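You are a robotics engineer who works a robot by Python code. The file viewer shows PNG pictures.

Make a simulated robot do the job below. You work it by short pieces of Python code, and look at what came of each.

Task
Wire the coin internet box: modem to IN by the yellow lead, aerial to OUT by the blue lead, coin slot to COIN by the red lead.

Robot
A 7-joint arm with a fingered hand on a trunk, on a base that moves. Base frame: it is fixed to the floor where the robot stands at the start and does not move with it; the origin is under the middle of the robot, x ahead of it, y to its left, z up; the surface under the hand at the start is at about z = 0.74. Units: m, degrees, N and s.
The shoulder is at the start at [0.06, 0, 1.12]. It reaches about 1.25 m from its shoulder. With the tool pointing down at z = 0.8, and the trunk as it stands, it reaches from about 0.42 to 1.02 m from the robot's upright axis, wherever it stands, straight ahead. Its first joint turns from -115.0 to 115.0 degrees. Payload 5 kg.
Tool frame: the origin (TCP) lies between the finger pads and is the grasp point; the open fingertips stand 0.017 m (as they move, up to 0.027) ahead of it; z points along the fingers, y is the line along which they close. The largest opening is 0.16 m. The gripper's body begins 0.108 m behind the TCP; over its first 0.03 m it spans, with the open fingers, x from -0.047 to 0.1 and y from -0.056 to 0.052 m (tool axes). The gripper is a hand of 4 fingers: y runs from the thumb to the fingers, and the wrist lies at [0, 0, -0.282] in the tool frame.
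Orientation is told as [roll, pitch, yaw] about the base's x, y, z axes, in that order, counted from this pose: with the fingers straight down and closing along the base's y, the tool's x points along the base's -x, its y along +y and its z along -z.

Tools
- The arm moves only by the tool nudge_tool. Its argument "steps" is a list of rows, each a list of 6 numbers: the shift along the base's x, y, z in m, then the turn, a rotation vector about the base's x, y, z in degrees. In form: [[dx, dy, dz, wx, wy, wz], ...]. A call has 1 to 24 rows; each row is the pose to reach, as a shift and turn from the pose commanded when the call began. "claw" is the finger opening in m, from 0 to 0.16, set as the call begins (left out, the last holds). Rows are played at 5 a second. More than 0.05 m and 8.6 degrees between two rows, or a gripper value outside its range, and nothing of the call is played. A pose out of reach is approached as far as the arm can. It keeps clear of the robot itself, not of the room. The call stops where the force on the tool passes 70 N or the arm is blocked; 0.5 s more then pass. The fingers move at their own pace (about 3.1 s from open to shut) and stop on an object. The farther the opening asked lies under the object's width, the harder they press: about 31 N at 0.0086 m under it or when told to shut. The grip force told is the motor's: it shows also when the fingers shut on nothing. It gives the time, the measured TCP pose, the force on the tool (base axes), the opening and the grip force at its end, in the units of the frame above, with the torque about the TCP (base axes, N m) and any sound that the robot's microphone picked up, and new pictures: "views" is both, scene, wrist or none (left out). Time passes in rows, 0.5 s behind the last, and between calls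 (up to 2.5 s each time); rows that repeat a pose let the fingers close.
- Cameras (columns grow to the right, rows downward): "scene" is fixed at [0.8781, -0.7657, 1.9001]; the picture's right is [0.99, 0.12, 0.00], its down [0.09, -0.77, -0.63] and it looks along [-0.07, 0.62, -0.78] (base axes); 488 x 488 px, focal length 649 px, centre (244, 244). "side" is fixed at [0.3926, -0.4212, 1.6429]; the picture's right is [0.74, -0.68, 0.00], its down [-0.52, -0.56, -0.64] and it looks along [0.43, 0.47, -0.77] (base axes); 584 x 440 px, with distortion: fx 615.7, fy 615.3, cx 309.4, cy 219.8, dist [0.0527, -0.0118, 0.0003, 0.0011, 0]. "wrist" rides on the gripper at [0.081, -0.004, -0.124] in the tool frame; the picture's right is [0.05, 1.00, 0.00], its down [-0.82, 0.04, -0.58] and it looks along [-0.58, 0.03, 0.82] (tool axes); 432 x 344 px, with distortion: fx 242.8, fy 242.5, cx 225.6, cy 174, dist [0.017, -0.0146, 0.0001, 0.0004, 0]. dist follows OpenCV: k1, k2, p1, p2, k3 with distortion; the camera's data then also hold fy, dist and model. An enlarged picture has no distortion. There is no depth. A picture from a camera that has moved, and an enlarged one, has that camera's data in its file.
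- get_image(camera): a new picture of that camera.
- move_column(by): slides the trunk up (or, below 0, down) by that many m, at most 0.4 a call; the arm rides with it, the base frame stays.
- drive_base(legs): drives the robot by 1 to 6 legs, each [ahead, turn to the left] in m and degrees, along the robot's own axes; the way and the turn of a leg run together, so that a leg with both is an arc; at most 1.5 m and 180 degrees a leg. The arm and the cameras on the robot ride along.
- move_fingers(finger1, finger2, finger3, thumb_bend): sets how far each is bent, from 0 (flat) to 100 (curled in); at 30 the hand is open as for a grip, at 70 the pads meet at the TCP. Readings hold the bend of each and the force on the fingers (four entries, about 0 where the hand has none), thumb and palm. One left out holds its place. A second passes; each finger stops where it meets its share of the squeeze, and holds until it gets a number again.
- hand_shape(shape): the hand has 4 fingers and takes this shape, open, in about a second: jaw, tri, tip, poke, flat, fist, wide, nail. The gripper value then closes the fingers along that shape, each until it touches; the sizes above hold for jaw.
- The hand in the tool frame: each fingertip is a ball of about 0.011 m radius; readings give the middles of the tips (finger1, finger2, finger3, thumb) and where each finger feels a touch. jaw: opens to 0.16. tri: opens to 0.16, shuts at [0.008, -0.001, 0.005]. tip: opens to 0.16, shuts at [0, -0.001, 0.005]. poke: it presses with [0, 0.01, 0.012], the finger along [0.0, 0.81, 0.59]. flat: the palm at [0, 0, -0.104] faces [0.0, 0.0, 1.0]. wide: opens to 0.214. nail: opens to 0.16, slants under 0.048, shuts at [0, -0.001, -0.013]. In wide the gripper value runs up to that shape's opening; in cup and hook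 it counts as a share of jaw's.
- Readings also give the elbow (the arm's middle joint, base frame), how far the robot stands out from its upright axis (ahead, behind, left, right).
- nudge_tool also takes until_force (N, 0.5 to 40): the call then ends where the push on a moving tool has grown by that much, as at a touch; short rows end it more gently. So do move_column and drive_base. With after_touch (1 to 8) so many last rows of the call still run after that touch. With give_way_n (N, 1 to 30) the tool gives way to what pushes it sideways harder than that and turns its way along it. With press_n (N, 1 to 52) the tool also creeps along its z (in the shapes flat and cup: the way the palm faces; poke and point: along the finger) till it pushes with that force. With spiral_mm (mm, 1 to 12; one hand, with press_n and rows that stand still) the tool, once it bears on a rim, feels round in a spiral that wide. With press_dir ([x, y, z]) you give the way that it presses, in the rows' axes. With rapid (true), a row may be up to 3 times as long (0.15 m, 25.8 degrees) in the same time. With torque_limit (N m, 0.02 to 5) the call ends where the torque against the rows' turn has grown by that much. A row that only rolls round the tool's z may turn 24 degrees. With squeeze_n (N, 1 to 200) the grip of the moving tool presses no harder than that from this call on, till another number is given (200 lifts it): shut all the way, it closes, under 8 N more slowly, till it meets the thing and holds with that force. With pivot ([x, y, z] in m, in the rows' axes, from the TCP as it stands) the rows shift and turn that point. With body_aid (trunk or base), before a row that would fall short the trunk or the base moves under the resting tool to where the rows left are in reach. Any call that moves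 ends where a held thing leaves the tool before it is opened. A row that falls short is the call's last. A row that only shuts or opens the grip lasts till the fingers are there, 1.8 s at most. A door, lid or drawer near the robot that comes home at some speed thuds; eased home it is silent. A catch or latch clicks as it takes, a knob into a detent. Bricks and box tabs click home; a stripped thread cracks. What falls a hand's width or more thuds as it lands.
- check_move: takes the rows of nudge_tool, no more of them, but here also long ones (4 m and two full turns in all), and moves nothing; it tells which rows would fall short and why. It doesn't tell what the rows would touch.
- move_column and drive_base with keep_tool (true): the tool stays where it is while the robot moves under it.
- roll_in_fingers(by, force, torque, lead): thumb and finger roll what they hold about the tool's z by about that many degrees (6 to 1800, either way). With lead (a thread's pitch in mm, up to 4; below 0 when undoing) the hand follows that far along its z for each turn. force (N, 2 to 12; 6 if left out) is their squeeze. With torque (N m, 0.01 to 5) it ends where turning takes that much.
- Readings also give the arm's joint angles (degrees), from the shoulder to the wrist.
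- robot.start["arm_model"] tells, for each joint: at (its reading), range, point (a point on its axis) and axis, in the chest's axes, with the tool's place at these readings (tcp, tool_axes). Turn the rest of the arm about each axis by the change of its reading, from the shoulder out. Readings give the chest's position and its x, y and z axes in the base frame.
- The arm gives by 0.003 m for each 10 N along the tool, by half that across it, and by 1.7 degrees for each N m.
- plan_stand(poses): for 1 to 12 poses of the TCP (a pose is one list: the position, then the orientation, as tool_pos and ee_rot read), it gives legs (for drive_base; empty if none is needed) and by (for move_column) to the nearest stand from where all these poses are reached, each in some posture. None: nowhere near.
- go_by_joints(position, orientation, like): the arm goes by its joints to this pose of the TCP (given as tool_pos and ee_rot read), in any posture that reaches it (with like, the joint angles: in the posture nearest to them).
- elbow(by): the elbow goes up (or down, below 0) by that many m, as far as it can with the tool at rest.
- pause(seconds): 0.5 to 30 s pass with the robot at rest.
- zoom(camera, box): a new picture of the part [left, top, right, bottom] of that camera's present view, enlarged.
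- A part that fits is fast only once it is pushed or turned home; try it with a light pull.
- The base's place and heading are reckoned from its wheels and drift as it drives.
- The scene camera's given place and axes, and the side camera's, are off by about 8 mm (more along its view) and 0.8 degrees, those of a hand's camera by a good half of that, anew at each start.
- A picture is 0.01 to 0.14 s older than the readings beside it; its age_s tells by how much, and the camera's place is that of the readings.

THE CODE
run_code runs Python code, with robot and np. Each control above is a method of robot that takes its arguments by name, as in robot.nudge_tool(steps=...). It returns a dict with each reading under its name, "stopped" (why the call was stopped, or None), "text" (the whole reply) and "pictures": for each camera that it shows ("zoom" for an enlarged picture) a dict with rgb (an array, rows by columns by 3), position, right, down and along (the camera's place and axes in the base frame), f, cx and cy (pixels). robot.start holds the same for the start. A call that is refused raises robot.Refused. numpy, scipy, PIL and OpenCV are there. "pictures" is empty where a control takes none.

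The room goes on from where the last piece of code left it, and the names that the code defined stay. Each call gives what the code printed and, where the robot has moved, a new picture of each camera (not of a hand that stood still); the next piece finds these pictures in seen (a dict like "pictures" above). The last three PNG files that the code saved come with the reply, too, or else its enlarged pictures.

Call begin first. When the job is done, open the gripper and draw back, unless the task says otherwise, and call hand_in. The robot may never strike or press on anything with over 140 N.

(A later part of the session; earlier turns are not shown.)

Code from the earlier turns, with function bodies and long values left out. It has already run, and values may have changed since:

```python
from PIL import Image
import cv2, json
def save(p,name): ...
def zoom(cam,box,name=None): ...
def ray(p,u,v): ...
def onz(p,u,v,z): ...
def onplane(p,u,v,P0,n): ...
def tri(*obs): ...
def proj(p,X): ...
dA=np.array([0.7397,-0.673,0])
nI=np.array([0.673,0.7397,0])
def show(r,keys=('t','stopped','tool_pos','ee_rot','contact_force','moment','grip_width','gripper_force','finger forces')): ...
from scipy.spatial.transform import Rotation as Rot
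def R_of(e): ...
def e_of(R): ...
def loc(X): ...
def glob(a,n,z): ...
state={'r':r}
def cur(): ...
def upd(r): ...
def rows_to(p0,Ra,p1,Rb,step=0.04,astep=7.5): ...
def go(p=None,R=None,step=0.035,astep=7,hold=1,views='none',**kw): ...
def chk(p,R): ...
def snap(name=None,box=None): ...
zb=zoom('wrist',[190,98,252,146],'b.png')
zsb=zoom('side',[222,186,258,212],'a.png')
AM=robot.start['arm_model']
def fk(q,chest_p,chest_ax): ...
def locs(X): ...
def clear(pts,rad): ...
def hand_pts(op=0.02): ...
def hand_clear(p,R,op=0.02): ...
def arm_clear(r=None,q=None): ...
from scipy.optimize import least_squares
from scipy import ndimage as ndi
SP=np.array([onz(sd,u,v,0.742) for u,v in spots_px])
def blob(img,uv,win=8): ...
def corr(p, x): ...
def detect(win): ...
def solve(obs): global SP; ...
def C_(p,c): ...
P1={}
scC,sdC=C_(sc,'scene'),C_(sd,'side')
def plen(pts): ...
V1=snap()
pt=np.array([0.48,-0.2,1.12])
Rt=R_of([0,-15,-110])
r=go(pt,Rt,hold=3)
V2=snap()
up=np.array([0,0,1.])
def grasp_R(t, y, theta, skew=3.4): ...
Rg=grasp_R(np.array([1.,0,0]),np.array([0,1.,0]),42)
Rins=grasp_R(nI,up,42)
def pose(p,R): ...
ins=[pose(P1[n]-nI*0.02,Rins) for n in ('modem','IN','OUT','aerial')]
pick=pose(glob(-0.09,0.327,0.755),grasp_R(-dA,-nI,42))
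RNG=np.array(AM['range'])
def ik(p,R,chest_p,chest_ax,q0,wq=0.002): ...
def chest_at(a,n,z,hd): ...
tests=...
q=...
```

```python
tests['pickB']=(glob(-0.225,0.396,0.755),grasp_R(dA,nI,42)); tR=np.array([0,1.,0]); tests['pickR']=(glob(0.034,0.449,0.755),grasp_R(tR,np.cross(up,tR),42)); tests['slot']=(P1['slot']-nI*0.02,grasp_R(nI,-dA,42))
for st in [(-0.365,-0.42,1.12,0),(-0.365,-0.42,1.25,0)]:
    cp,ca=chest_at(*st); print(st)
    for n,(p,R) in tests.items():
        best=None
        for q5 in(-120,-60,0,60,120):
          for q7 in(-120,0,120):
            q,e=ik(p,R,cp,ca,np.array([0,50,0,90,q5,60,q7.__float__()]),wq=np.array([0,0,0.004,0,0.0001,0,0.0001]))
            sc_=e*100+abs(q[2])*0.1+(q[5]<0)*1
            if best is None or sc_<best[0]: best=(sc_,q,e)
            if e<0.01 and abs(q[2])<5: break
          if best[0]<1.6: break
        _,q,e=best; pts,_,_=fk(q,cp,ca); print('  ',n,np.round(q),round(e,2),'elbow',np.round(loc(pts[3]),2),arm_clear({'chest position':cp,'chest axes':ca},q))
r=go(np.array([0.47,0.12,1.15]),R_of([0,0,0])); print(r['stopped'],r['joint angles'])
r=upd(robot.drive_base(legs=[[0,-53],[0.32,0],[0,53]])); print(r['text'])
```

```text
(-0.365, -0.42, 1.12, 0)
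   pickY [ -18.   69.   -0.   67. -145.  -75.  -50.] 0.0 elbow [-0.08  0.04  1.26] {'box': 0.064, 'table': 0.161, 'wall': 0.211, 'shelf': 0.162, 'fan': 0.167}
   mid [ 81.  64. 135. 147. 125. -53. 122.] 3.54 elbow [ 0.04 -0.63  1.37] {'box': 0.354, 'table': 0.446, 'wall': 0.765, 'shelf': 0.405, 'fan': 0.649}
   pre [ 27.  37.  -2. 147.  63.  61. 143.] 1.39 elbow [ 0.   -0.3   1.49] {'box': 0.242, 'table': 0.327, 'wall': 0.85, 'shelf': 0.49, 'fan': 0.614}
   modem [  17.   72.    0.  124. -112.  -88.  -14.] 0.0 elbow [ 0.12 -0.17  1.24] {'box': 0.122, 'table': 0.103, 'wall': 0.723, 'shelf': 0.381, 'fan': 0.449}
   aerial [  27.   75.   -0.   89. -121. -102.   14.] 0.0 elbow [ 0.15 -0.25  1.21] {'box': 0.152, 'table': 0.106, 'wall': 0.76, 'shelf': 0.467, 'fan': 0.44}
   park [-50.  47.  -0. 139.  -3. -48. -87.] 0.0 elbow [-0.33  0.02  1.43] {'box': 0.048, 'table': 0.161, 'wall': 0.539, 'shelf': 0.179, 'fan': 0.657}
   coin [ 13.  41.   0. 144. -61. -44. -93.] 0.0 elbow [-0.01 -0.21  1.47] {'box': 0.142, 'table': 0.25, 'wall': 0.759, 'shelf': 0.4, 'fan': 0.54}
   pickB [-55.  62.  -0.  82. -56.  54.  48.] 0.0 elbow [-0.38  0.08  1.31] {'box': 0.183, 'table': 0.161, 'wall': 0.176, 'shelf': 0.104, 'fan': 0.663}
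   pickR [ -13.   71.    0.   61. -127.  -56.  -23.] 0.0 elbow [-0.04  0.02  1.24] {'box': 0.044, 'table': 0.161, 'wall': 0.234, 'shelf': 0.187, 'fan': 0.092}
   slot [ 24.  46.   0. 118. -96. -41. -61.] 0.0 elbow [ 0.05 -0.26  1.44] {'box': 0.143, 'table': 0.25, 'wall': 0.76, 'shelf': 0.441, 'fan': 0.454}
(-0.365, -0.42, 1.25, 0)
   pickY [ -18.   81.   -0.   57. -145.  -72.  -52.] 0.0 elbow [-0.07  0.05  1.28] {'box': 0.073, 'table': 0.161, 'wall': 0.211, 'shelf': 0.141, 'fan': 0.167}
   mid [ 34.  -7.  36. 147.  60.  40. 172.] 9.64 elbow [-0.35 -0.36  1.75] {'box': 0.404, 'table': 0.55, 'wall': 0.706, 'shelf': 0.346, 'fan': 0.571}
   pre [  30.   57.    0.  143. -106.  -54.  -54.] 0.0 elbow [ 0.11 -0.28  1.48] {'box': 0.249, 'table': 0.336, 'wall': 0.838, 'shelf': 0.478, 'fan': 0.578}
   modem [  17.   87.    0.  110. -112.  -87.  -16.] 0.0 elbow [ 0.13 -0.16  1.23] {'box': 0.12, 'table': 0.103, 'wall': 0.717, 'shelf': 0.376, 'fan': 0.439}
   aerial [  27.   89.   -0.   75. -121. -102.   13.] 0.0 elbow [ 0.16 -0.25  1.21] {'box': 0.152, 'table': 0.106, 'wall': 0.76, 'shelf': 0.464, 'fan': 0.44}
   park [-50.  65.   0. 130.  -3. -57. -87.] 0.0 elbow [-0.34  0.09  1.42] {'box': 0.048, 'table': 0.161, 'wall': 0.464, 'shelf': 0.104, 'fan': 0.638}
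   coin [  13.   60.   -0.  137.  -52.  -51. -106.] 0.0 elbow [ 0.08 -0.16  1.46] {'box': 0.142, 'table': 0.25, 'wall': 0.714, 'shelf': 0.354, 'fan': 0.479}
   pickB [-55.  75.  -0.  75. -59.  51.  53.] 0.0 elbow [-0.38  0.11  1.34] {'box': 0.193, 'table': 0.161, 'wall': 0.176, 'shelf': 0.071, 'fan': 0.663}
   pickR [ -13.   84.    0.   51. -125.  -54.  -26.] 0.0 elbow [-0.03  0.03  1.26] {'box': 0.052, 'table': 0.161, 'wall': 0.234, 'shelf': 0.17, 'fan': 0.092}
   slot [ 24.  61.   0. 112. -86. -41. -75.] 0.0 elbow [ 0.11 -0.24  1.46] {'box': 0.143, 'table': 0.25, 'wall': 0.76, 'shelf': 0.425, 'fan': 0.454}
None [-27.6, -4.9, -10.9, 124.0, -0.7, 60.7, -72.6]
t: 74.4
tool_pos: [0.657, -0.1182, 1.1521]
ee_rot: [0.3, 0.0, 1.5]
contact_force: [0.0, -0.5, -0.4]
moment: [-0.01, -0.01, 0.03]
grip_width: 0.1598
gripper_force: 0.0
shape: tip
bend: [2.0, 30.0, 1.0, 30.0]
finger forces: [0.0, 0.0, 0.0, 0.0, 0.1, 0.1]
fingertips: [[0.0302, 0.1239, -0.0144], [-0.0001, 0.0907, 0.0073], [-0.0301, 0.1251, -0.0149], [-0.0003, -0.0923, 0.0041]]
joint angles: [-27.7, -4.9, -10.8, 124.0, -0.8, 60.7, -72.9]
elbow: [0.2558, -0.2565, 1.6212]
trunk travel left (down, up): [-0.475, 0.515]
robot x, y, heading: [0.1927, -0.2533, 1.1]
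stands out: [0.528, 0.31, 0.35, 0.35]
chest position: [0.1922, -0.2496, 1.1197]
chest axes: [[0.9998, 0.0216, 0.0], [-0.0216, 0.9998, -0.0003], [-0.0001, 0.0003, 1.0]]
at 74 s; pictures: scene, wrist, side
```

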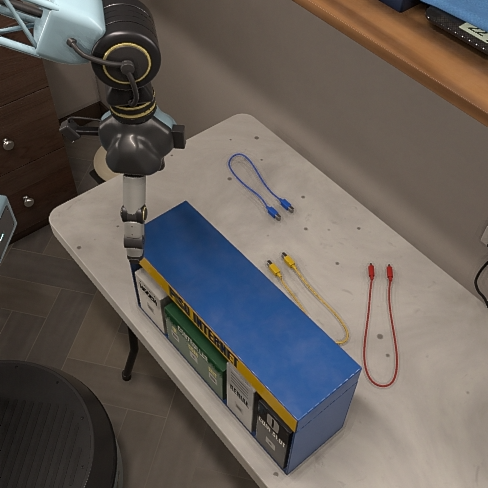

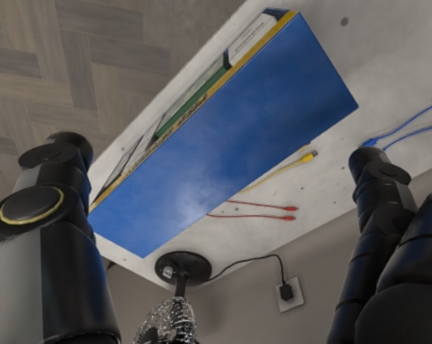

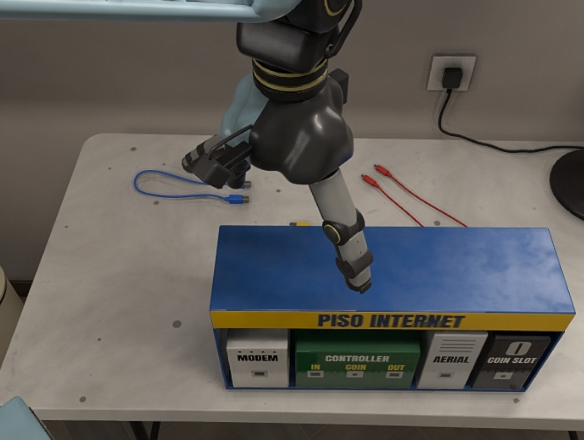

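```python
def myik(p,R,q0=None):
    r=state['r']; q0=np.array(r['joint angles'] if q0 is None else q0,float)
    return ik(np.array(p),R,np.array(r['chest position']),r['chest axes'],q0,wq=np.array([0,0,0.004,0,0.0001,0,0.0001]))
RY=grasp_R(-dA,-nI,42)
r=go(glob(0.1,-0.2,1.12),R_of([0,0,-60])); print(r['stopped'],r['joint angles'])
pt=glob(0.0,-0.12,1.12); Rt=grasp_R(nI,-dA,42)
q,e=myik(pt,Rt,[10,20,0,120,-90,-50,-60]); print(q,e)
try:
    r=upd(robot.go_by_joints(position=[float(x) for x in pt],orientation=[float(x) for x in e_of(Rt)],like=[float(x) for x in q])); print(r['text'])
except robot.Refused as ex: print(ex)
```

```text
None [-6.0, 1.1, -28.6, 122.5, 0.7, 56.5, -51.5]
[  33.3694   -6.3375    0.0037  140.7484 -126.1718  -55.8119  -26.9358] 2.0487780552517038e-06
t: 82.7
tool_pos: [0.6616, -0.2841, 1.1192]
ee_rot: [3.4, -42.2, 47.8]
contact_force: [0.3, 0.0, 0.3]
moment: [-0.02, -0.02, -0.03]
grip_width: 0.1598
gripper_force: 0.1
shape: tip
bend: [2.0, 30.0, 1.0, 30.0]
finger forces: [0.0, 0.0, 0.1, 0.1, 0.0, 0.0]
fingertips: [[0.0302, 0.1239, -0.0144], [-0.0001, 0.0907, 0.0073], [-0.0301, 0.1251, -0.0149], [-0.0003, -0.0923, 0.0041]]
joint angles: [30.9, -6.2, -2.5, 140.8, -126.2, -55.8, -27.3]
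elbow: [0.2431, -0.2437, 1.6205]
trunk travel left (down, up): [-0.475, 0.515]
robot x, y, heading: [0.1927, -0.2533, 1.1]
stands out: [0.561, 0.31, 0.35, 0.35]
chest position: [0.1925, -0.2501, 1.1199]
chest axes: [[0.9998, 0.0213, -0.0002], [-0.0213, 0.9998, 0.0002], [0.0002, -0.0002, 1.0]]
at 83 s; pictures: scene, wrist, side
```

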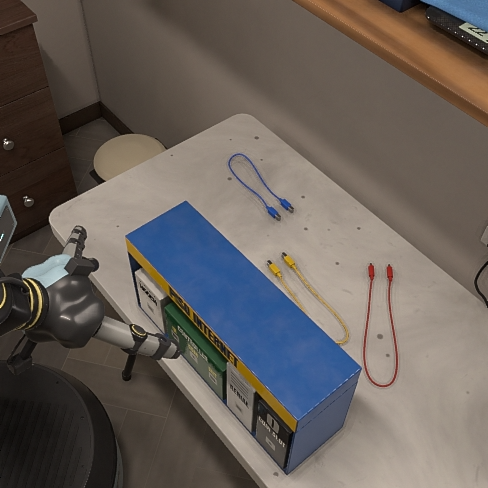

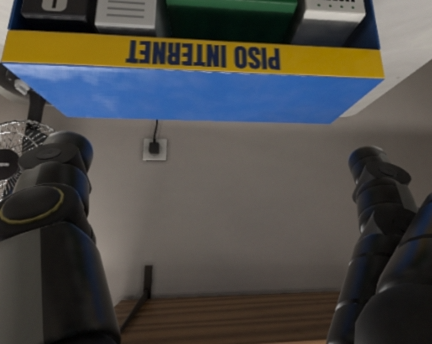

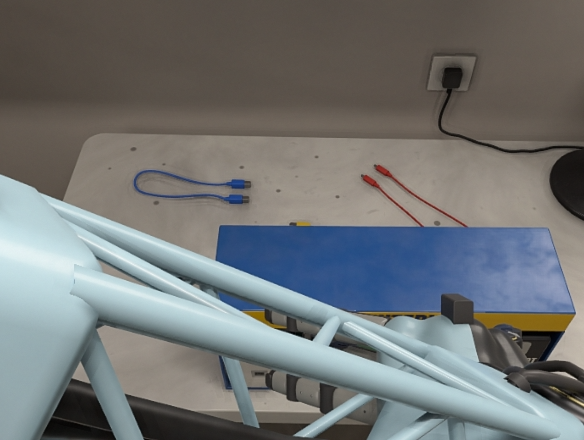

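```python
def sim(wps,op=0.02,verbose=True):
    p0,Ra=cur(); q=np.array(state['r']['joint angles'],float); ok=True
    for p1,Rb in wps:
        dp,rv,n=rows_to(p0,Ra,p1,Rb,0.04,10); Q=[];hc={};ac={};em=0
        for i in range(1,n+1):
            p=p0+dp*i/n; R=Rot.from_rotvec(rv*i/n,degrees=True).as_matrix()@Ra
            q,e=myik(p,R,q); Q.append(q); em=max(em,e)
            for d,c in((hc,hand_clear(p,R,op)),(ac,arm_clear(q=q))):
                for k,v in c.items(): d[k]=min(d.get(k,9),v)
        Q=np.array(Q); kh=min(hc,key=hc.get); ka=min(ac,key=ac.get)
        if verbose: print('to',np.round(loc(p1),3),'err',round(em,2),'hand',kh,hc[kh],'arm',ka,ac[ka],'qmin',np.round(Q.min(0)),'qmax',np.round(Q.max(0)))
        p0,Ra=np.array(p1),Rb
def run(wps,**kw):
    for p,R in wps:
        r=go(p,R,**kw)
        c=arm_clear(); k=min(c,key=c.get)
        print('at',np.round(loc(r['tool_pos']),3),'err',np.round(np.linalg.norm(np.array(r['tool_pos'])-p),4),round(Rot.from_matrix(R_of(r['ee_rot'])@R.T).magnitude()*57.3,1),r['joint angles'],k,c[k],r['contact_force'])
        if r['stopped']: break
    return r
wps=[(glob(0.0,-0.10,0.98),grasp_R(nI,up-dA,42)),(glob(0.0,-0.10,0.81),Rins)]
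sim(wps,0.06); print(chk(*wps[0]))
```

```text
to [-0.   -0.1   0.98] err 0.0 hand box 0.085 arm box 0.256 qmin [  31.    1.   -3.  129. -127.  -74.  -25.] qmax [  32.   30.   -3.  139. -127.  -59.  -15.]
to [-0.   -0.1   0.81] err 0.0 hand table 0.052 arm table 0.189 qmin [  32.   38.   -3.  109. -128.  -96.  -13.] qmax [  33.   70.   -3.  126. -128.  -78.   -0.]
every row is in reach
fingertips at the last pose, as now bent (base frame): [[0.583, -0.234, 1.065], [0.626, -0.223, 1.044], [0.633, -0.22, 1.094], [0.722, -0.303, 0.911]]
at 83 s; pictures: scene, wrist, side
```

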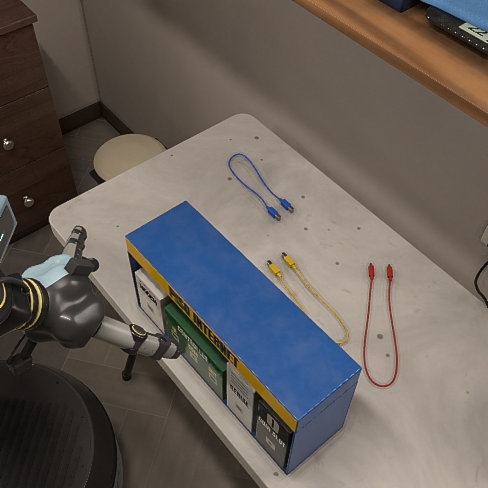

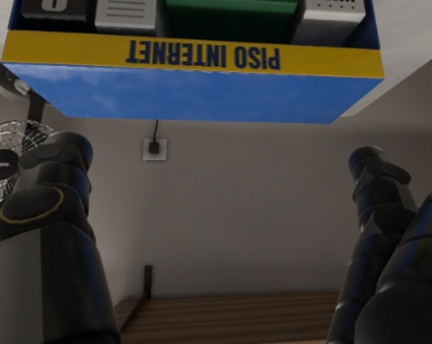

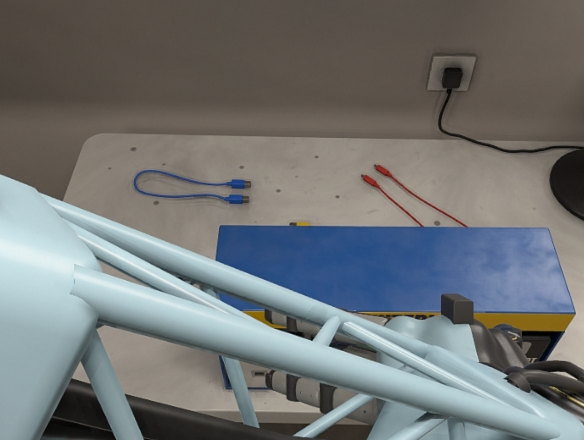

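```python
r=go(hold=10,claw=0.06)
r=run(wps,hold=3)
pv=[snap()]
def upright(p,k=2): return cv2.resize(np.rot90(np.asarray(p['rgb']),1),None,fx=k,fy=k,interpolation=cv2.INTER_CUBIC)
Image.fromarray(upright(pv[-1])).save('a.png')
```

```text
at [-0.001 -0.101  0.98 ] err 0.0015 0.2 [33.0, 29.8, -1.1, 129.2, -128.1, -73.6, -14.2] box 0.256 [-0.1, 0.0, -0.8]
at [ 0.002 -0.101  0.812] err 0.003 0.3 [35.6, 69.4, 0.5, 108.7, -129.5, -94.1, 1.6] table 0.192 [-0.3, 0.0, -0.4]
at 92 s; pictures: scene, wrist, side, a.png
```

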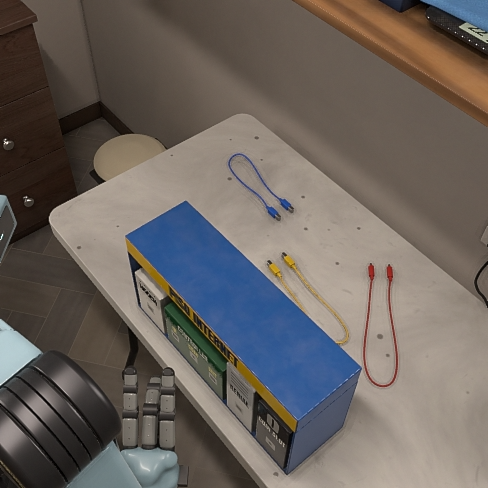

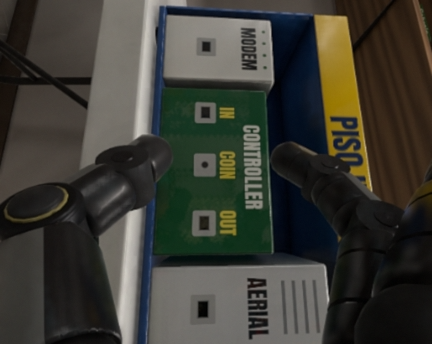

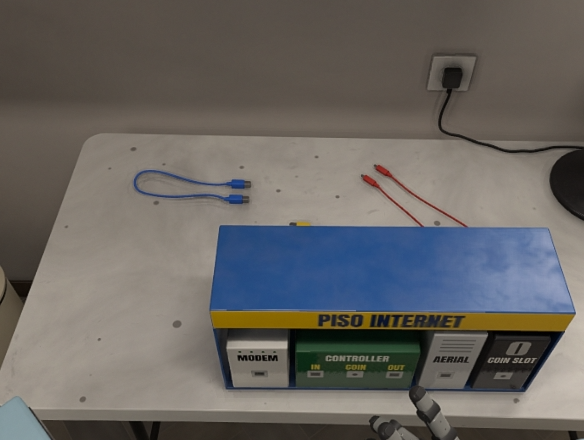

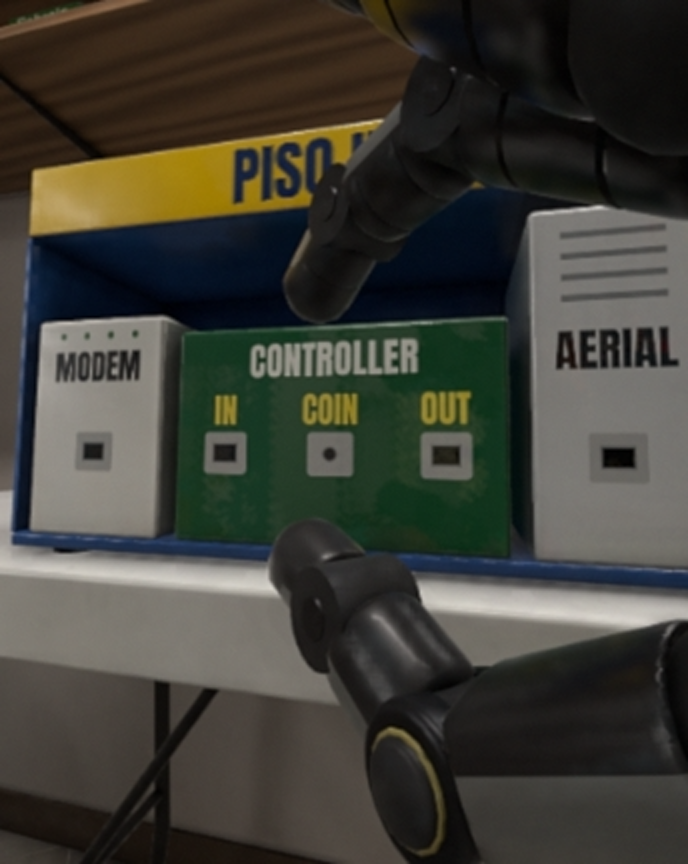

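```python
def wcam():
    p=robot.get_image(camera='wrist')['pictures']['wrist']; return p
def zoom_at(cam,X,half,pc_=None):
    p=pc_ or robot.get_image(camera=cam)['pictures'][cam]
    u,v=proj(C_(p,cam),X); H,W=np.asarray(p['rgb']).shape[:2]; hv=half*H/W
    if not(0<u<W and 0<v<H): return None
    u=min(max(u,half),W-half); v=min(max(v,hv),H-hv)
    z=zoom(cam,[round(u-half),round(v-hv),round(u+half),round(v+hv)]); return C_(z,cam)
def find_hole(z,X,rad=0.012):
    g=ndi.gaussian_filter(np.asarray(z['rgb']).astype(float).mean(2),1.0); uv=proj(z,X)
    dist=np.linalg.norm(X-z['position']); pm=z['f']/dist
    best=None
    for thr in (0.45,0.55,0.35):
        plate=np.percentile(g[max(0,int(uv[1]-rad*pm)):int(uv[1]+rad*pm),max(0,int(uv[0]-rad*pm)):int(uv[0]+rad*pm)],80)
        mk=ndi.binary_fill_holes(g<plate*thr) if False else g<plate*thr
        lab,n=ndi.label(mk)
        for i in range(1,n+1):
            m=ndi.binary_fill_holes(lab==i); ar=m.sum()/pm**2*1e6
            if not 10<ar<170: continue
            yy,xx=np.nonzero(m); hull=cv2.convexHull(np.c_[xx,yy].astype(np.int32)); M=cv2.moments(hull)
            if M['m00']<=0 or m.sum()/M['m00']<0.85: continue
            c=np.array([M['m10']/M['m00'],M['m01']/M['m00']]); d=np.linalg.norm(c-uv)/pm
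            if d<rad and(best is None or d<best[0]): best=(d,c,ar)
        if best: return best
    return None
POBS={n:[] for n in P1}; tiles=[]
def survey(names,Pg):
    p=wcam()
    for n in names:
        z=zoom_at('wrist',Pg[n],30,p)
        if z is None: continue
        b=find_hole(z,Pg[n]); im=np.asarray(z['rgb']).copy()
        if b is not None:
            POBS[n].append((z,b[1][0],b[1][1])); cv2.drawMarker(im,tuple(int(round(x)) for x in b[1]),(255,0,0),cv2.MARKER_CROSS,15,1)
        cv2.drawMarker(im,tuple(int(round(x)) for x in proj(z,Pg[n])),(0,255,255),cv2.MARKER_TILTED_CROSS,10,1)
        tiles.append(cv2.resize(im,(288,229)))
def sheet(tiles,name,w=5):
    t=list(tiles)
    while len(t)%w: t.append(np.zeros_like(t[0]))
    Image.fromarray(np.vstack([np.hstack(t[i:i+w]) for i in range(0,len(t),w)])).save(name)
survey(['modem','IN','COIN','OUT','aerial'],P1)
for a_,names in [(-0.13,['modem','IN','COIN']),(0.15,['IN','COIN','OUT','aerial','slot'])]:
    r=run([(glob(a_,-0.07,0.803),Rins)],hold=3); upd(robot.pause(seconds=0.5)); survey(names,P1)
sheet(tiles,'a.png')
for n in POBS:
    if len(POBS[n])>1: X,e=tri(*POBS[n]); print(n,loc(X),e,loc(X)-loc(P1[n]))
```

```text
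at [-0.131 -0.069  0.801] err 0.0026 0.4 [31.7, 70.9, 3.5, 122.8, -124.5, -82.8, -9.1] table 0.157 [-1.0, 0.4, -0.9]
at [ 0.149 -0.07   0.806] err 0.0032 0.4 [35.5, 75.2, 1.7, 84.9, -127.1, -104.8, 16.7] table 0.159 [-0.3, -0.4, 0.3]
modem [-0.1601 -0.0038  0.8008] [0.0003, 0.0003] [ 0.0024 -0.0094  0.0033]
IN [-0.0799 -0.0034  0.801 ] [0.0003, 0.0003] [-0.0002 -0.009   0.007 ]
COIN [-0.0224 -0.0007  0.8009] [0.0009, 0.0009, 0.001] [-0.0007 -0.0046  0.0034]
OUT [0.035  0.0007 0.8007] [0.0004, 0.0004] [-0.0012 -0.0037  0.003 ]
at 97 s; pictures: scene, wrist, side, a.png
```

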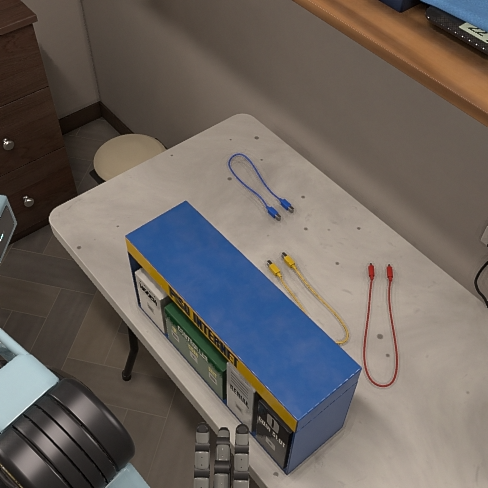

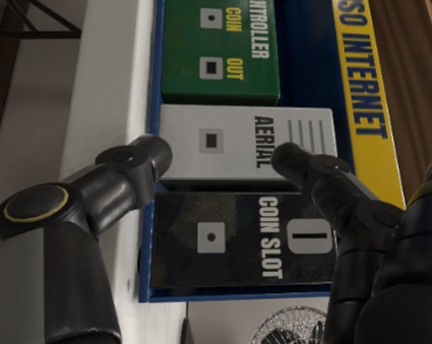

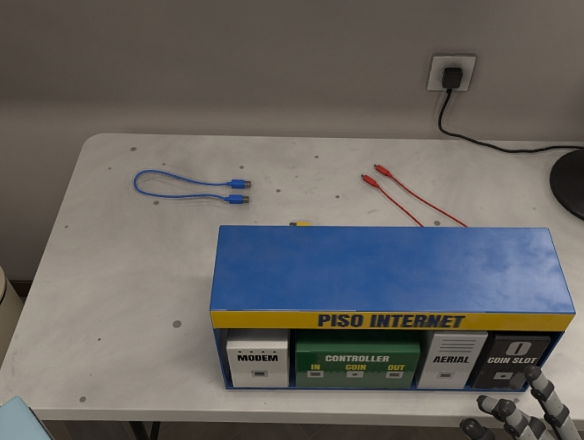

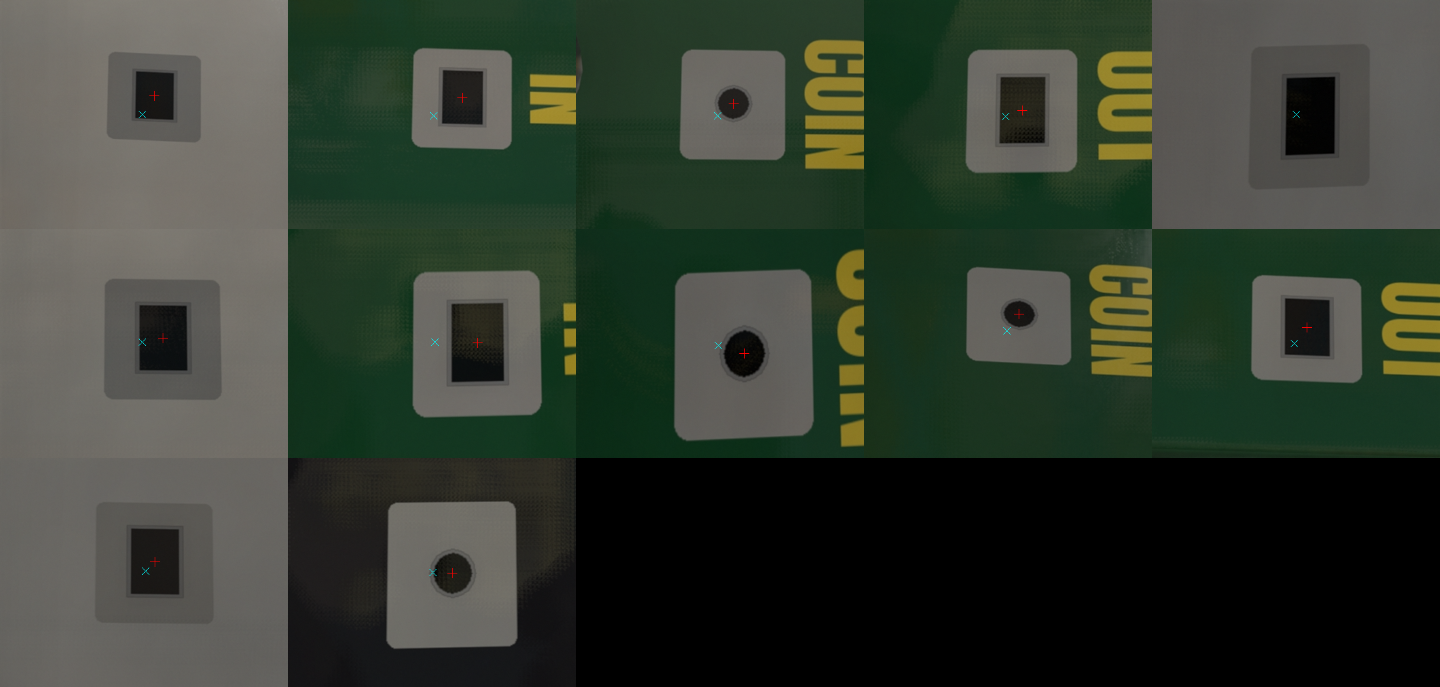

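```python
names=list(P1)
def fit_ports():
    def res(x):
        rr=[]
        for i,n in enumerate(names):
            X=glob(x[3+i],x[0]+x[1]*x[3+i],x[2])
            for z,u,v in POBS[n]:
                o,d=ray(z,u,v); rr.append((X-o)-d*((X-o)@d))
        return np.concatenate(rr)*1000
    s=least_squares(res,np.r_[0,0,0.8,[loc(P1[n])[0] for n in names]]); x=s.x
    print(x,np.degrees(x[1]),np.sqrt((s.fun**2).mean()))
    return {n:glob(x[3+i],x[0]+x[1]*x[3+i],x[2]) for i,n in enumerate(names)}
PT=fit_ports()
def hd(deg): return np.cos(np.radians(deg))*dA+np.sin(np.radians(deg))*nI
def topR(deg,theta=42,skew=3.4): t=hd(deg); return grasp_R(t,np.cross(up,t),theta,skew)
wps=[(glob(0.08,-0.10,0.98),grasp_R(nI,up-dA,42)),(glob(0.02,-0.06,1.09),topR(90)),(glob(-0.06,0.24,1.07),topR(135,35)),(glob(-0.06,0.33,0.98),topR(180,25)),(glob(-0.06,0.33,0.84),topR(180,25))]
sim(wps,0.06)
```

```text
[-0.0002  0.0264  0.8008 -0.1597 -0.0801 -0.0224  0.035   0.1098  0.1962] 1.5146683029879517 0.34482652023127314
to [ 0.08 -0.1   0.98] err 0.0 hand table 0.056 arm table 0.189 qmin [  36.   35.    2.   93. -131.  -99.   -9.] qmax [  37.   67.    2.  118. -129.  -77.   10.]
to [ 0.02 -0.06  1.09] err 0.0 hand box 0.073 arm box 0.272 qmin [  27.    0.    2.  122. -129.  -71.  -28.] qmax [  35.   28.    2.  139. -119.  -48.  -13.]
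to [-0.06  0.24  1.07] err 0.0 hand box 0.084 arm shelf 0.071 qmin [  -8.    3.    2.  103. -138.  -58.  -27.] qmax [  21.   25.    2.  136. -121.  -48.  -18.]
to [-0.06  0.33  0.98] err 0.0 hand box 0.036 arm shelf 0.006 qmin [ -17.   30.    2.   74. -160.  -76.  -36.] qmax [  -9.   47.    2.   98. -143.  -62.  -22.]
to [-0.06  0.33  0.84] err 0.0 hand box 0.049 arm shelf 0.029 qmin [ -17.   49.    2.   75. -160.  -73.  -40.] qmax [ -17.   56.    2.   75. -159.  -66.  -37.]
at 97 s; pictures: none, as the robot has not moved
```

```python
r=run(wps[:2])
r=upd(robot.move_column(by=-0.08,keep_tool=True)); print(r['stopped'],r['joint angles'])
wps=[(glob(-0.06,0.24,1.06),topR(135,42)),(glob(-0.06,0.34,1.0),topR(160,42)),(glob(-0.06,0.34,0.93),topR(175,42)),(glob(-0.06,0.34,0.85),topR(180,30))]
sim(wps,0.06)
```

```text
at [ 0.082 -0.101  0.979] err 0.0028 0.3 [34.0, 34.8, -1.9, 117.8, -130.0, -78.3, -9.7] box 0.258 [0.5, 1.1, 0.6]
at [ 0.015 -0.059  1.09 ] err 0.0046 0.5 [26.5, 0.2, 2.0, 138.7, -119.7, -48.4, -27.1] box 0.343 [0.4, 0.1, 0.0]
None [27.2, -4.0, 2.5, 135.8, -124.6, -52.4, -19.5]
to [-0.06  0.24  1.06] err 0.0 hand box 0.07 arm shelf 0.103 qmin [  -5.   -1.    2.  103. -132.  -63.  -23.] qmax [  22.   24.    3.  133. -125.  -52.  -20.]
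to [-0.06  0.34  1.  ] err 0.0 hand box 0.042 arm shelf 0.052 qmin [ -11.   31.    2.   76. -141.  -79.  -29.] qmax [  -7.   44.    2.   95. -135.  -67.  -25.]
to [-0.06  0.34  0.93] err 0.0 hand box 0.054 arm shelf 0.07 qmin [ -13.   49.    2.   68. -147.  -85.  -39.] qmax [ -12.   53.    2.   72. -144.  -82.  -34.]
to [-0.06  0.34  0.85] err 0.0 hand box 0.057 arm shelf 0.093 qmin [ -16.   54.    2.   69. -157.  -82.  -40.] qmax [ -14.   55.    2.   71. -150.  -74.  -40.]
at 103 s; pictures: scene, wrist, side
```

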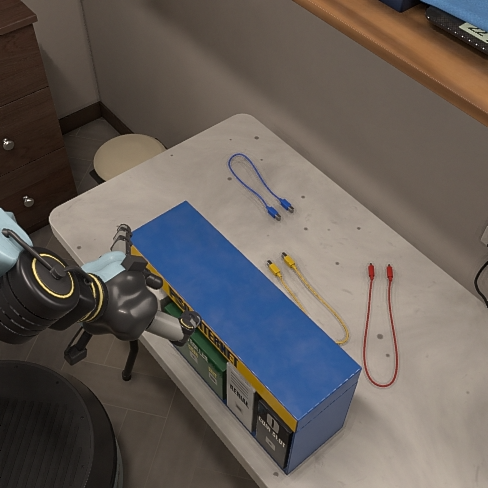

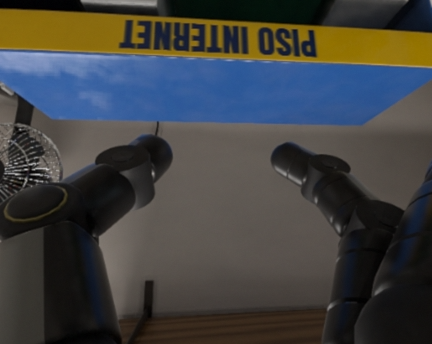

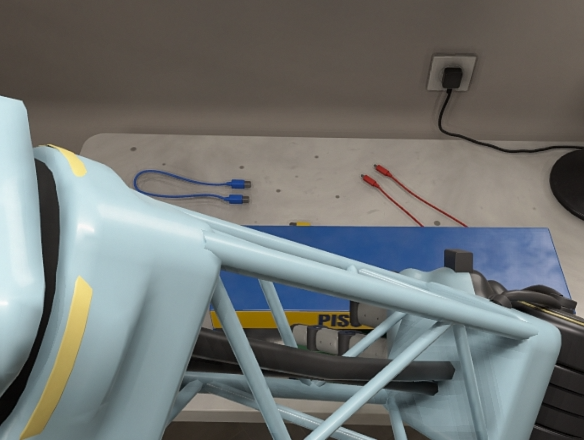

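```python
wps[-1]=(glob(-0.05,0.34,0.83),topR(178,22))
r=run(wps,hold=2)
Y1=snap(); Image.fromarray(cv2.resize(np.asarray(Y1['rgb'])[::-1,::-1],None,fx=2,fy=2,interpolation=cv2.INTER_CUBIC)).save('a.png')
q=C_(Y1,'wrist')
for X in SP:
    if (X-q['position'])@q['along']>0.05:
        uv=proj(q,X)
        if 0<uv[0]<432 and 0<uv[1]<344:
            b=blob(Y1['rgb'],uv,9); print(loc(X),uv,b,None if b is None else loc(onz(q,*b,X[2]))-loc(X))
```

```text
at [-0.06   0.237  1.06 ] err 0.0029 0.3 [7.3, 24.6, 17.3, 103.2, -138.3, -59.2, -18.3] shelf 0.106 [-0.5, -0.8, -0.2]
at [-0.06   0.341  1.001] err 0.0011 0.5 [-4.2, 44.7, 13.6, 76.0, -148.2, -76.3, -24.7] shelf 0.057 [0.5, -0.1, 0.3]
at [-0.059  0.342  0.929] err 0.0023 0.5 [-12.5, 53.3, 2.3, 67.8, -146.6, -85.3, -39.1] shelf 0.092 [0.5, 0.1, 0.4]
at [-0.051  0.341  0.829] err 0.0015 0.6 [-29.1, 54.3, -17.7, 74.7, -146.1, -70.8, -45.4] shelf 0.095 [-0.1, 0.6, 0.0]
[-0.4544  0.5419  0.7384] [122.8062 236.9725] [123.6275 236.9934] [-0.0003 -0.0016  0.    ]
[-0.3842  0.3923  0.7384] [190.1955 223.7254] None None
[-0.2248  0.4901  0.7384] [108.4506 182.2535] None None
[-0.148   0.4251  0.7384] [142.9861 146.692 ] [140.6953 137.4853] [ 0.0154 -0.0014  0.    ]
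[-0.1816  0.5279  0.7384] [ 63.2241 164.2651] None None
[-0.071   0.521   0.7384] [ 2.6771 87.9911] None None
[-0.0311  0.4096  0.7384] [124.5792  42.7327] [130.3091  38.9294] [ 0.0028 -0.0048  0.    ]
[-0.4921  0.4847  0.7384] [153.5414 241.706 ] None None
[-0.5419  0.3319  0.7384] [219.7507 246.4779] None None
[-0.3088  0.1242  0.7384] [342.2736 205.3237] None None
[-0.4306  0.0956  0.7384] [330.2201 229.4432] None None
[-0.4337 -0.0056  0.7384] [375.0665 229.1994] None None
at 110 s; pictures: scene, wrist, side, a.png
```

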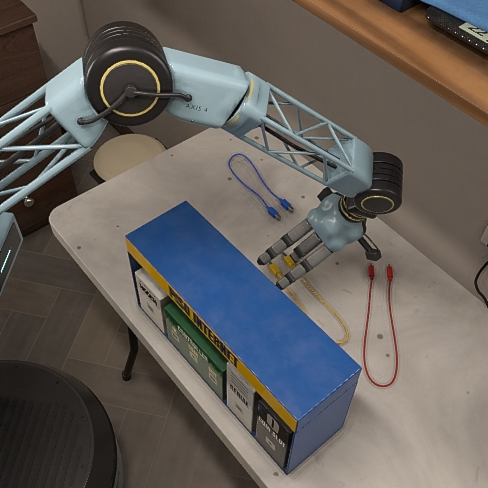

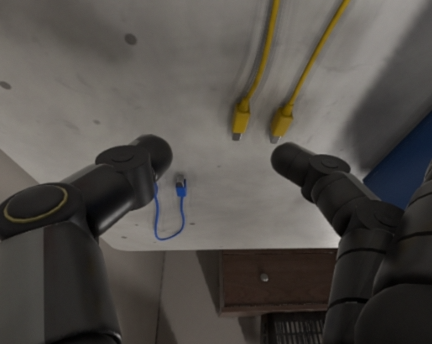

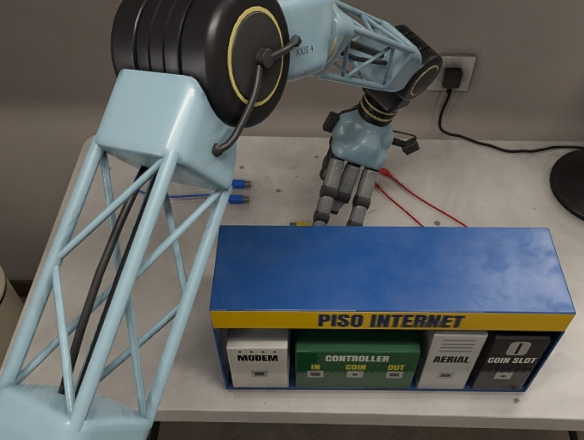

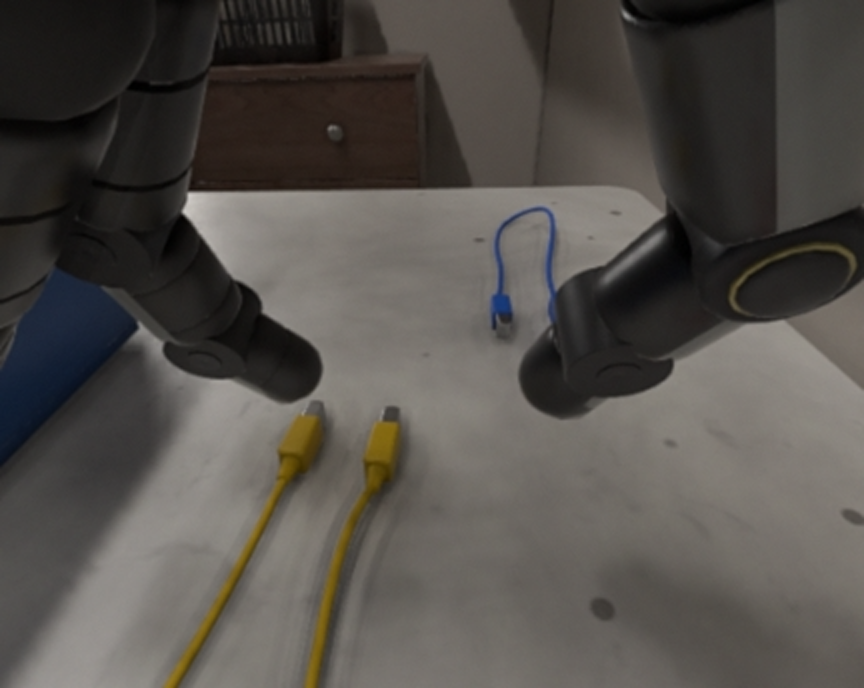

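```python
def sph(n=40):
    i=np.arange(n)+0.5; ph=np.arccos(1-2*i/n); th=np.pi*(1+5**0.5)*i
    return np.c_[np.cos(th)*np.sin(ph),np.sin(th)*np.sin(ph),np.cos(ph)]
def rbox(x0,x1,hy,hz,r):
    c=np.array([[x,y,z] for x in(x0+r,x1-r) for y in(-hy+r,hy-r) for z in(-hz+r,hz-r)])
    return (c[:,None]+sph(60)[None]*r).reshape(-1,3)
def cone(*xr):
    a=np.linspace(0,2*np.pi,32,endpoint=False)
    return np.vstack([np.c_[np.full(32,x),r*np.cos(a),r*np.sin(a)] for x,r in xr])
def rect_model(L=0.026,hy=0.006,hz=0.008):
    nose=np.array([[x,sy*(0.00385-d),sz*(0.006-d)] for x,d in((0,0),(0.011,0),(0.0135,0.0014)) for sy in(-1,1) for sz in(-1,1)])
    return {'body':rbox(-L,0,hy,hz,0.0013),'boot':cone((-L,0.0042),(-L-0.010,0.003)),'nose':nose,'L':L}
MR=rect_model()
def projN(p,X):
    d=X-np.array(p['position']);z=d@p['along']
    return np.c_[p['cx']+p['f']*(d@p['right'])/z,p['cy']+p['f']*(d@p['down'])/z]
def hull(p,X): 
    uv=projN(p,X); return uv[cv2.convexHull(uv.astype(np.float32),returnPoints=False)[:,0]]
def sdf(H,pts):
    e=np.roll(H,-1,0)-H; l=np.linalg.norm(e,axis=1); k=l>1e-6; H=H[k];e=e[k];l=l[k]
    n=np.c_[e[:,1],-e[:,0]]/l[:,None]
    if ((H.mean(0)-H)*n).sum()>0: n=-n
    return ((pts[:,None]-H[None])*n[None]).sum(2).max(1)
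def cmask(rgb,col):
    f=ndi.gaussian_filter(np.asarray(rgb).astype(float),(1,1,0)); R,G,B=f[...,0],f[...,1],f[...,2]; s=R+G+B+25
    if col=='y': return ((R+G)/2-B)/s>0.17
    if col=='b': return (B-R)/s>0.14
    if col=='r': return (R-G)/s>0.2
def contour_pts(z,col,dark=38):
    m=cmask(z['rgb'],col); m=ndi.binary_opening(ndi.binary_fill_holes(m),iterations=1)
    cs,_=cv2.findContours(m.astype(np.uint8),cv2.RETR_EXTERNAL,cv2.CHAIN_APPROX_NONE)
    pts=np.vstack([c[:,0] for c in cs]); H,W=m.shape
    g=ndi.gaussian_filter(np.asarray(z['rgb']).astype(float).mean(2),1); dk=(g<dark)&~ndi.binary_dilation(m,iterations=2)
    near=ndi.binary_dilation(dk,iterations=5)
    k=(pts[:,0]>2)&(pts[:,0]<W-3)&(pts[:,1]>2)&(pts[:,1]<H-3)&~near[pts[:,1],pts[:,0]]
    return pts[k].astype(float)[::2]
def fit_plug(zs,col,p0,Rp0,M,prior=(0.01,0.01,0.01,0.3,0.3,0.3),dark=38,extra=None,thr=(0.006,0.003,0.0015,0.001)):
    cps=[contour_pts(z,col,dark) for z in zs]; x=np.zeros(6); prior=np.array(prior)
    def pose_(x): return p0+Rp0@x[:3],Rp0@Rot.from_rotvec(x[3:]).as_matrix()
    def dist(x,z,pts):
        p,R=pose_(x); d=np.minimum(sdf(hull(z,M['body']@R.T+p),pts),sdf(hull(z,M['boot']@R.T+p),pts))+0.5
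        return d*((p-z['position'])@z['along'])/z['f']
    for t in thr:
        sel=[]
        for z,c in zip(zs,cps):
            p,R=pose_(x); be=projN(z,(p+R@np.array([-M['L']-0.0125,0,0]))[None])[0]; sc_=z['f']/((p-z['position'])@z['along'])
            sel.append(c[(np.abs(dist(x,z,c))<t)&(np.linalg.norm(c-be,axis=1)>0.004*sc_)])
        def res(x):
            rr=[dist(x,z,c)/0.0002 for z,c in zip(zs,sel) if len(c)]+[x/prior*3]
            if extra: rr.append(extra(*pose_(x)))
            return np.concatenate(rr)
        s=least_squares(res,x,loss='soft_l1',x_scale=[1e-3]*3+[0.05]*3,diff_step=None); x=s.x
    p,R=pose_(x); print('pts',[len(c) for c in sel],'rms mm',[round(float(np.sqrt((dist(x,z,c)**2).mean())*1000),2) for z,c in zip(zs,sel) if len(c)])
    return p,R,sel
def overlay(z,p,R,M,sel=None,k=2,marks=()):
    im=cv2.resize(np.asarray(z['rgb']),None,fx=k,fy=k,interpolation=cv2.INTER_CUBIC).copy()
    for part,c in(('body',(255,255,255)),('boot',(255,255,255)),('nose',(0,255,0))):
        H=hull(z,M[part]@R.T+p); cv2.polylines(im,[np.round((H+0.5)*k*16-8).astype(np.int32)],True,c,1,cv2.LINE_AA,4)
    if sel is not None:
        for u,v in sel: im[int(v*k+k/2),int(u*k+k/2)]=(255,0,255)
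    for X in marks:
        u,v=projN(z,np.array(X)[None])[0]; cv2.drawMarker(im,(int((u+.5)*k),int((v+.5)*k)),(0,255,255),cv2.MARKER_CROSS,14,1)
    return im
def plugR(deg,roll=0): t=hd(deg); return np.c_[t,np.cross(up,t),up]@Rot.from_euler('x',roll,degrees=True).as_matrix()
zY1=C_(zoom('wrist',[222,85,302,149]),'wrist')
g=onz(q,239,130,0.7465); print(loc(g))
pY,RYp,sel=fit_plug([zY1],'y',g,plugR(180),MR,prior=(0.01,0.01,0.0005,0.02,0.02,0.3))
print(loc(pY),np.degrees(np.arctan2(RYp[:,0]@nI,RYp[:,0]@dA)),RYp[2])
g=onz(q,277,132,0.7465)
pY2,RYp2,sel2=fit_plug([zY1],'y',g,plugR(180),MR,prior=(0.01,0.01,0.0005,0.02,0.02,0.3))
print(loc(pY2),np.degrees(np.arctan2(RYp2[:,0]@nI,RYp2[:,0]@dA)),RYp2[2])
Image.fromarray(overlay(zY1,pY,RYp,MR,sel[0])).save('a.png')
```

```text
[-0.1118  0.3212  0.7465]
pts [212] rms mm [0.15]
[-0.1081  0.323   0.7465] 172.6412190281379 [ 0.0008 -0.0258  0.9997]
pts [158] rms mm [0.22]
[-0.1125  0.2833  0.7464] 173.05533507455598 [-0.0286 -0.0022  0.9996]
at 110 s; pictures: a.png
```

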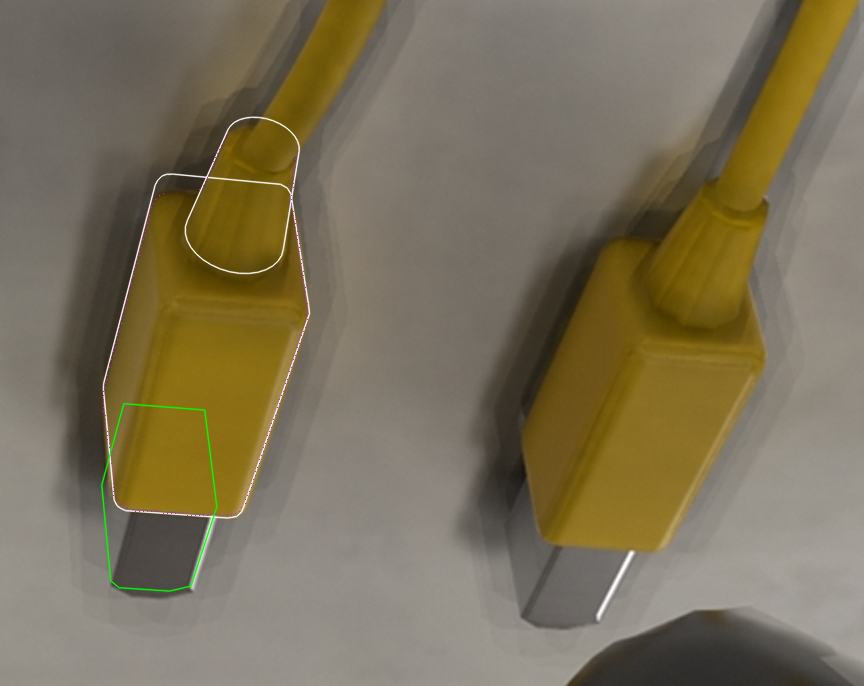

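```python
sets=[(zY1,'y',pY,172.6),(zY1,'y',pY2,173),(C_(zb,'wrist'),'b',None,0),(C_(zsb,'side'),'b',None,0)]
sets[2]=(sets[2][0],'b',onz(sets[2][0],99,240,0.753)*[1,1,0]+[0,0,0.746],0)
sets[3]=(sets[3][0],'b',onz(sets[3][0],327,220,0.748)*[1,1,0]+[0,0,0.746],0)
data=[]
for z,col,p0,dg in sets:
    p,R,sel=fit_plug([z],col,p0,plugR(dg),MR,prior=(0.01,0.01,0.0005,0.02,0.02,0.3),thr=(0.006,0.003,0.002,0.002),dark=25); data.append((z,sel[0],p,np.degrees(np.arctan2(R[:,0]@nI,R[:,0]@dA))))
def mk(x):
    M=rect_model(*x[:3]); M['body']=rbox(-x[0],0,x[1],x[2],x[6]); M['boot']=cone((-x[0],x[3]),(-x[0]-x[5],x[4])); return M
def res(x):
    M=mk(x);rr=[]
    for i,(z,c,p,dg) in enumerate(data):
        pp=p+np.r_[x[7+3*i:9+3*i],0]; pp[2]=0.7384+x[2]; R=plugR(dg+x[9+3*i]*1000)
        d=np.minimum(sdf(hull(z,M['body']@R.T+pp),c),sdf(hull(z,M['boot']@R.T+pp),c))+0.5
        rr.append(d*((pp-z['position'])@z['along'])/z['f']/0.0002)
    return np.concatenate(rr)
s=least_squares(res,np.r_[0.025,0.006,0.0078,0.0042,0.003,0.010,0.0013,np.zeros(12)],loss='soft_l1',x_scale=1e-3); print(s.x[:7]*1000,np.sqrt((s.fun**2).mean()))
MR=mk(s.x); dims=s.x[:7].copy()
ims=[]
for i,(z,c,p,dg) in enumerate(data):
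    pp=p+np.r_[s.x[7+3*i:9+3*i],0]; pp[2]=0.7384+s.x[2]; ims.append(cv2.resize(overlay(z,pp,plugR(dg+s.x[9+3*i]*1000),MR,c),(700,550))); print(loc(pp),dg+s.x[9+3*i]*1000)
    if i==0: pY=pp; hY=dg+s.x[9]*1000
sheet(ims,'a.png',2)
```

```text
pts [220] rms mm [0.27]
pts [212] rms mm [0.29]
pts [210] rms mm [0.24]
pts [367] rms mm [0.22]
[25.5138  6.3762  7.553   4.6044  2.685  12.8026  1.741 ] 0.9467582512454079
[-0.1092  0.3229  0.746 ] 172.9145154125468
[-0.1137  0.283   0.746 ] 172.79593012945435
[-0.2164  0.3956  0.746 ] -2.1685886539639414
[-0.2162  0.3942  0.746 ] -1.6191581922369713
at 110 s; pictures: a.png
```

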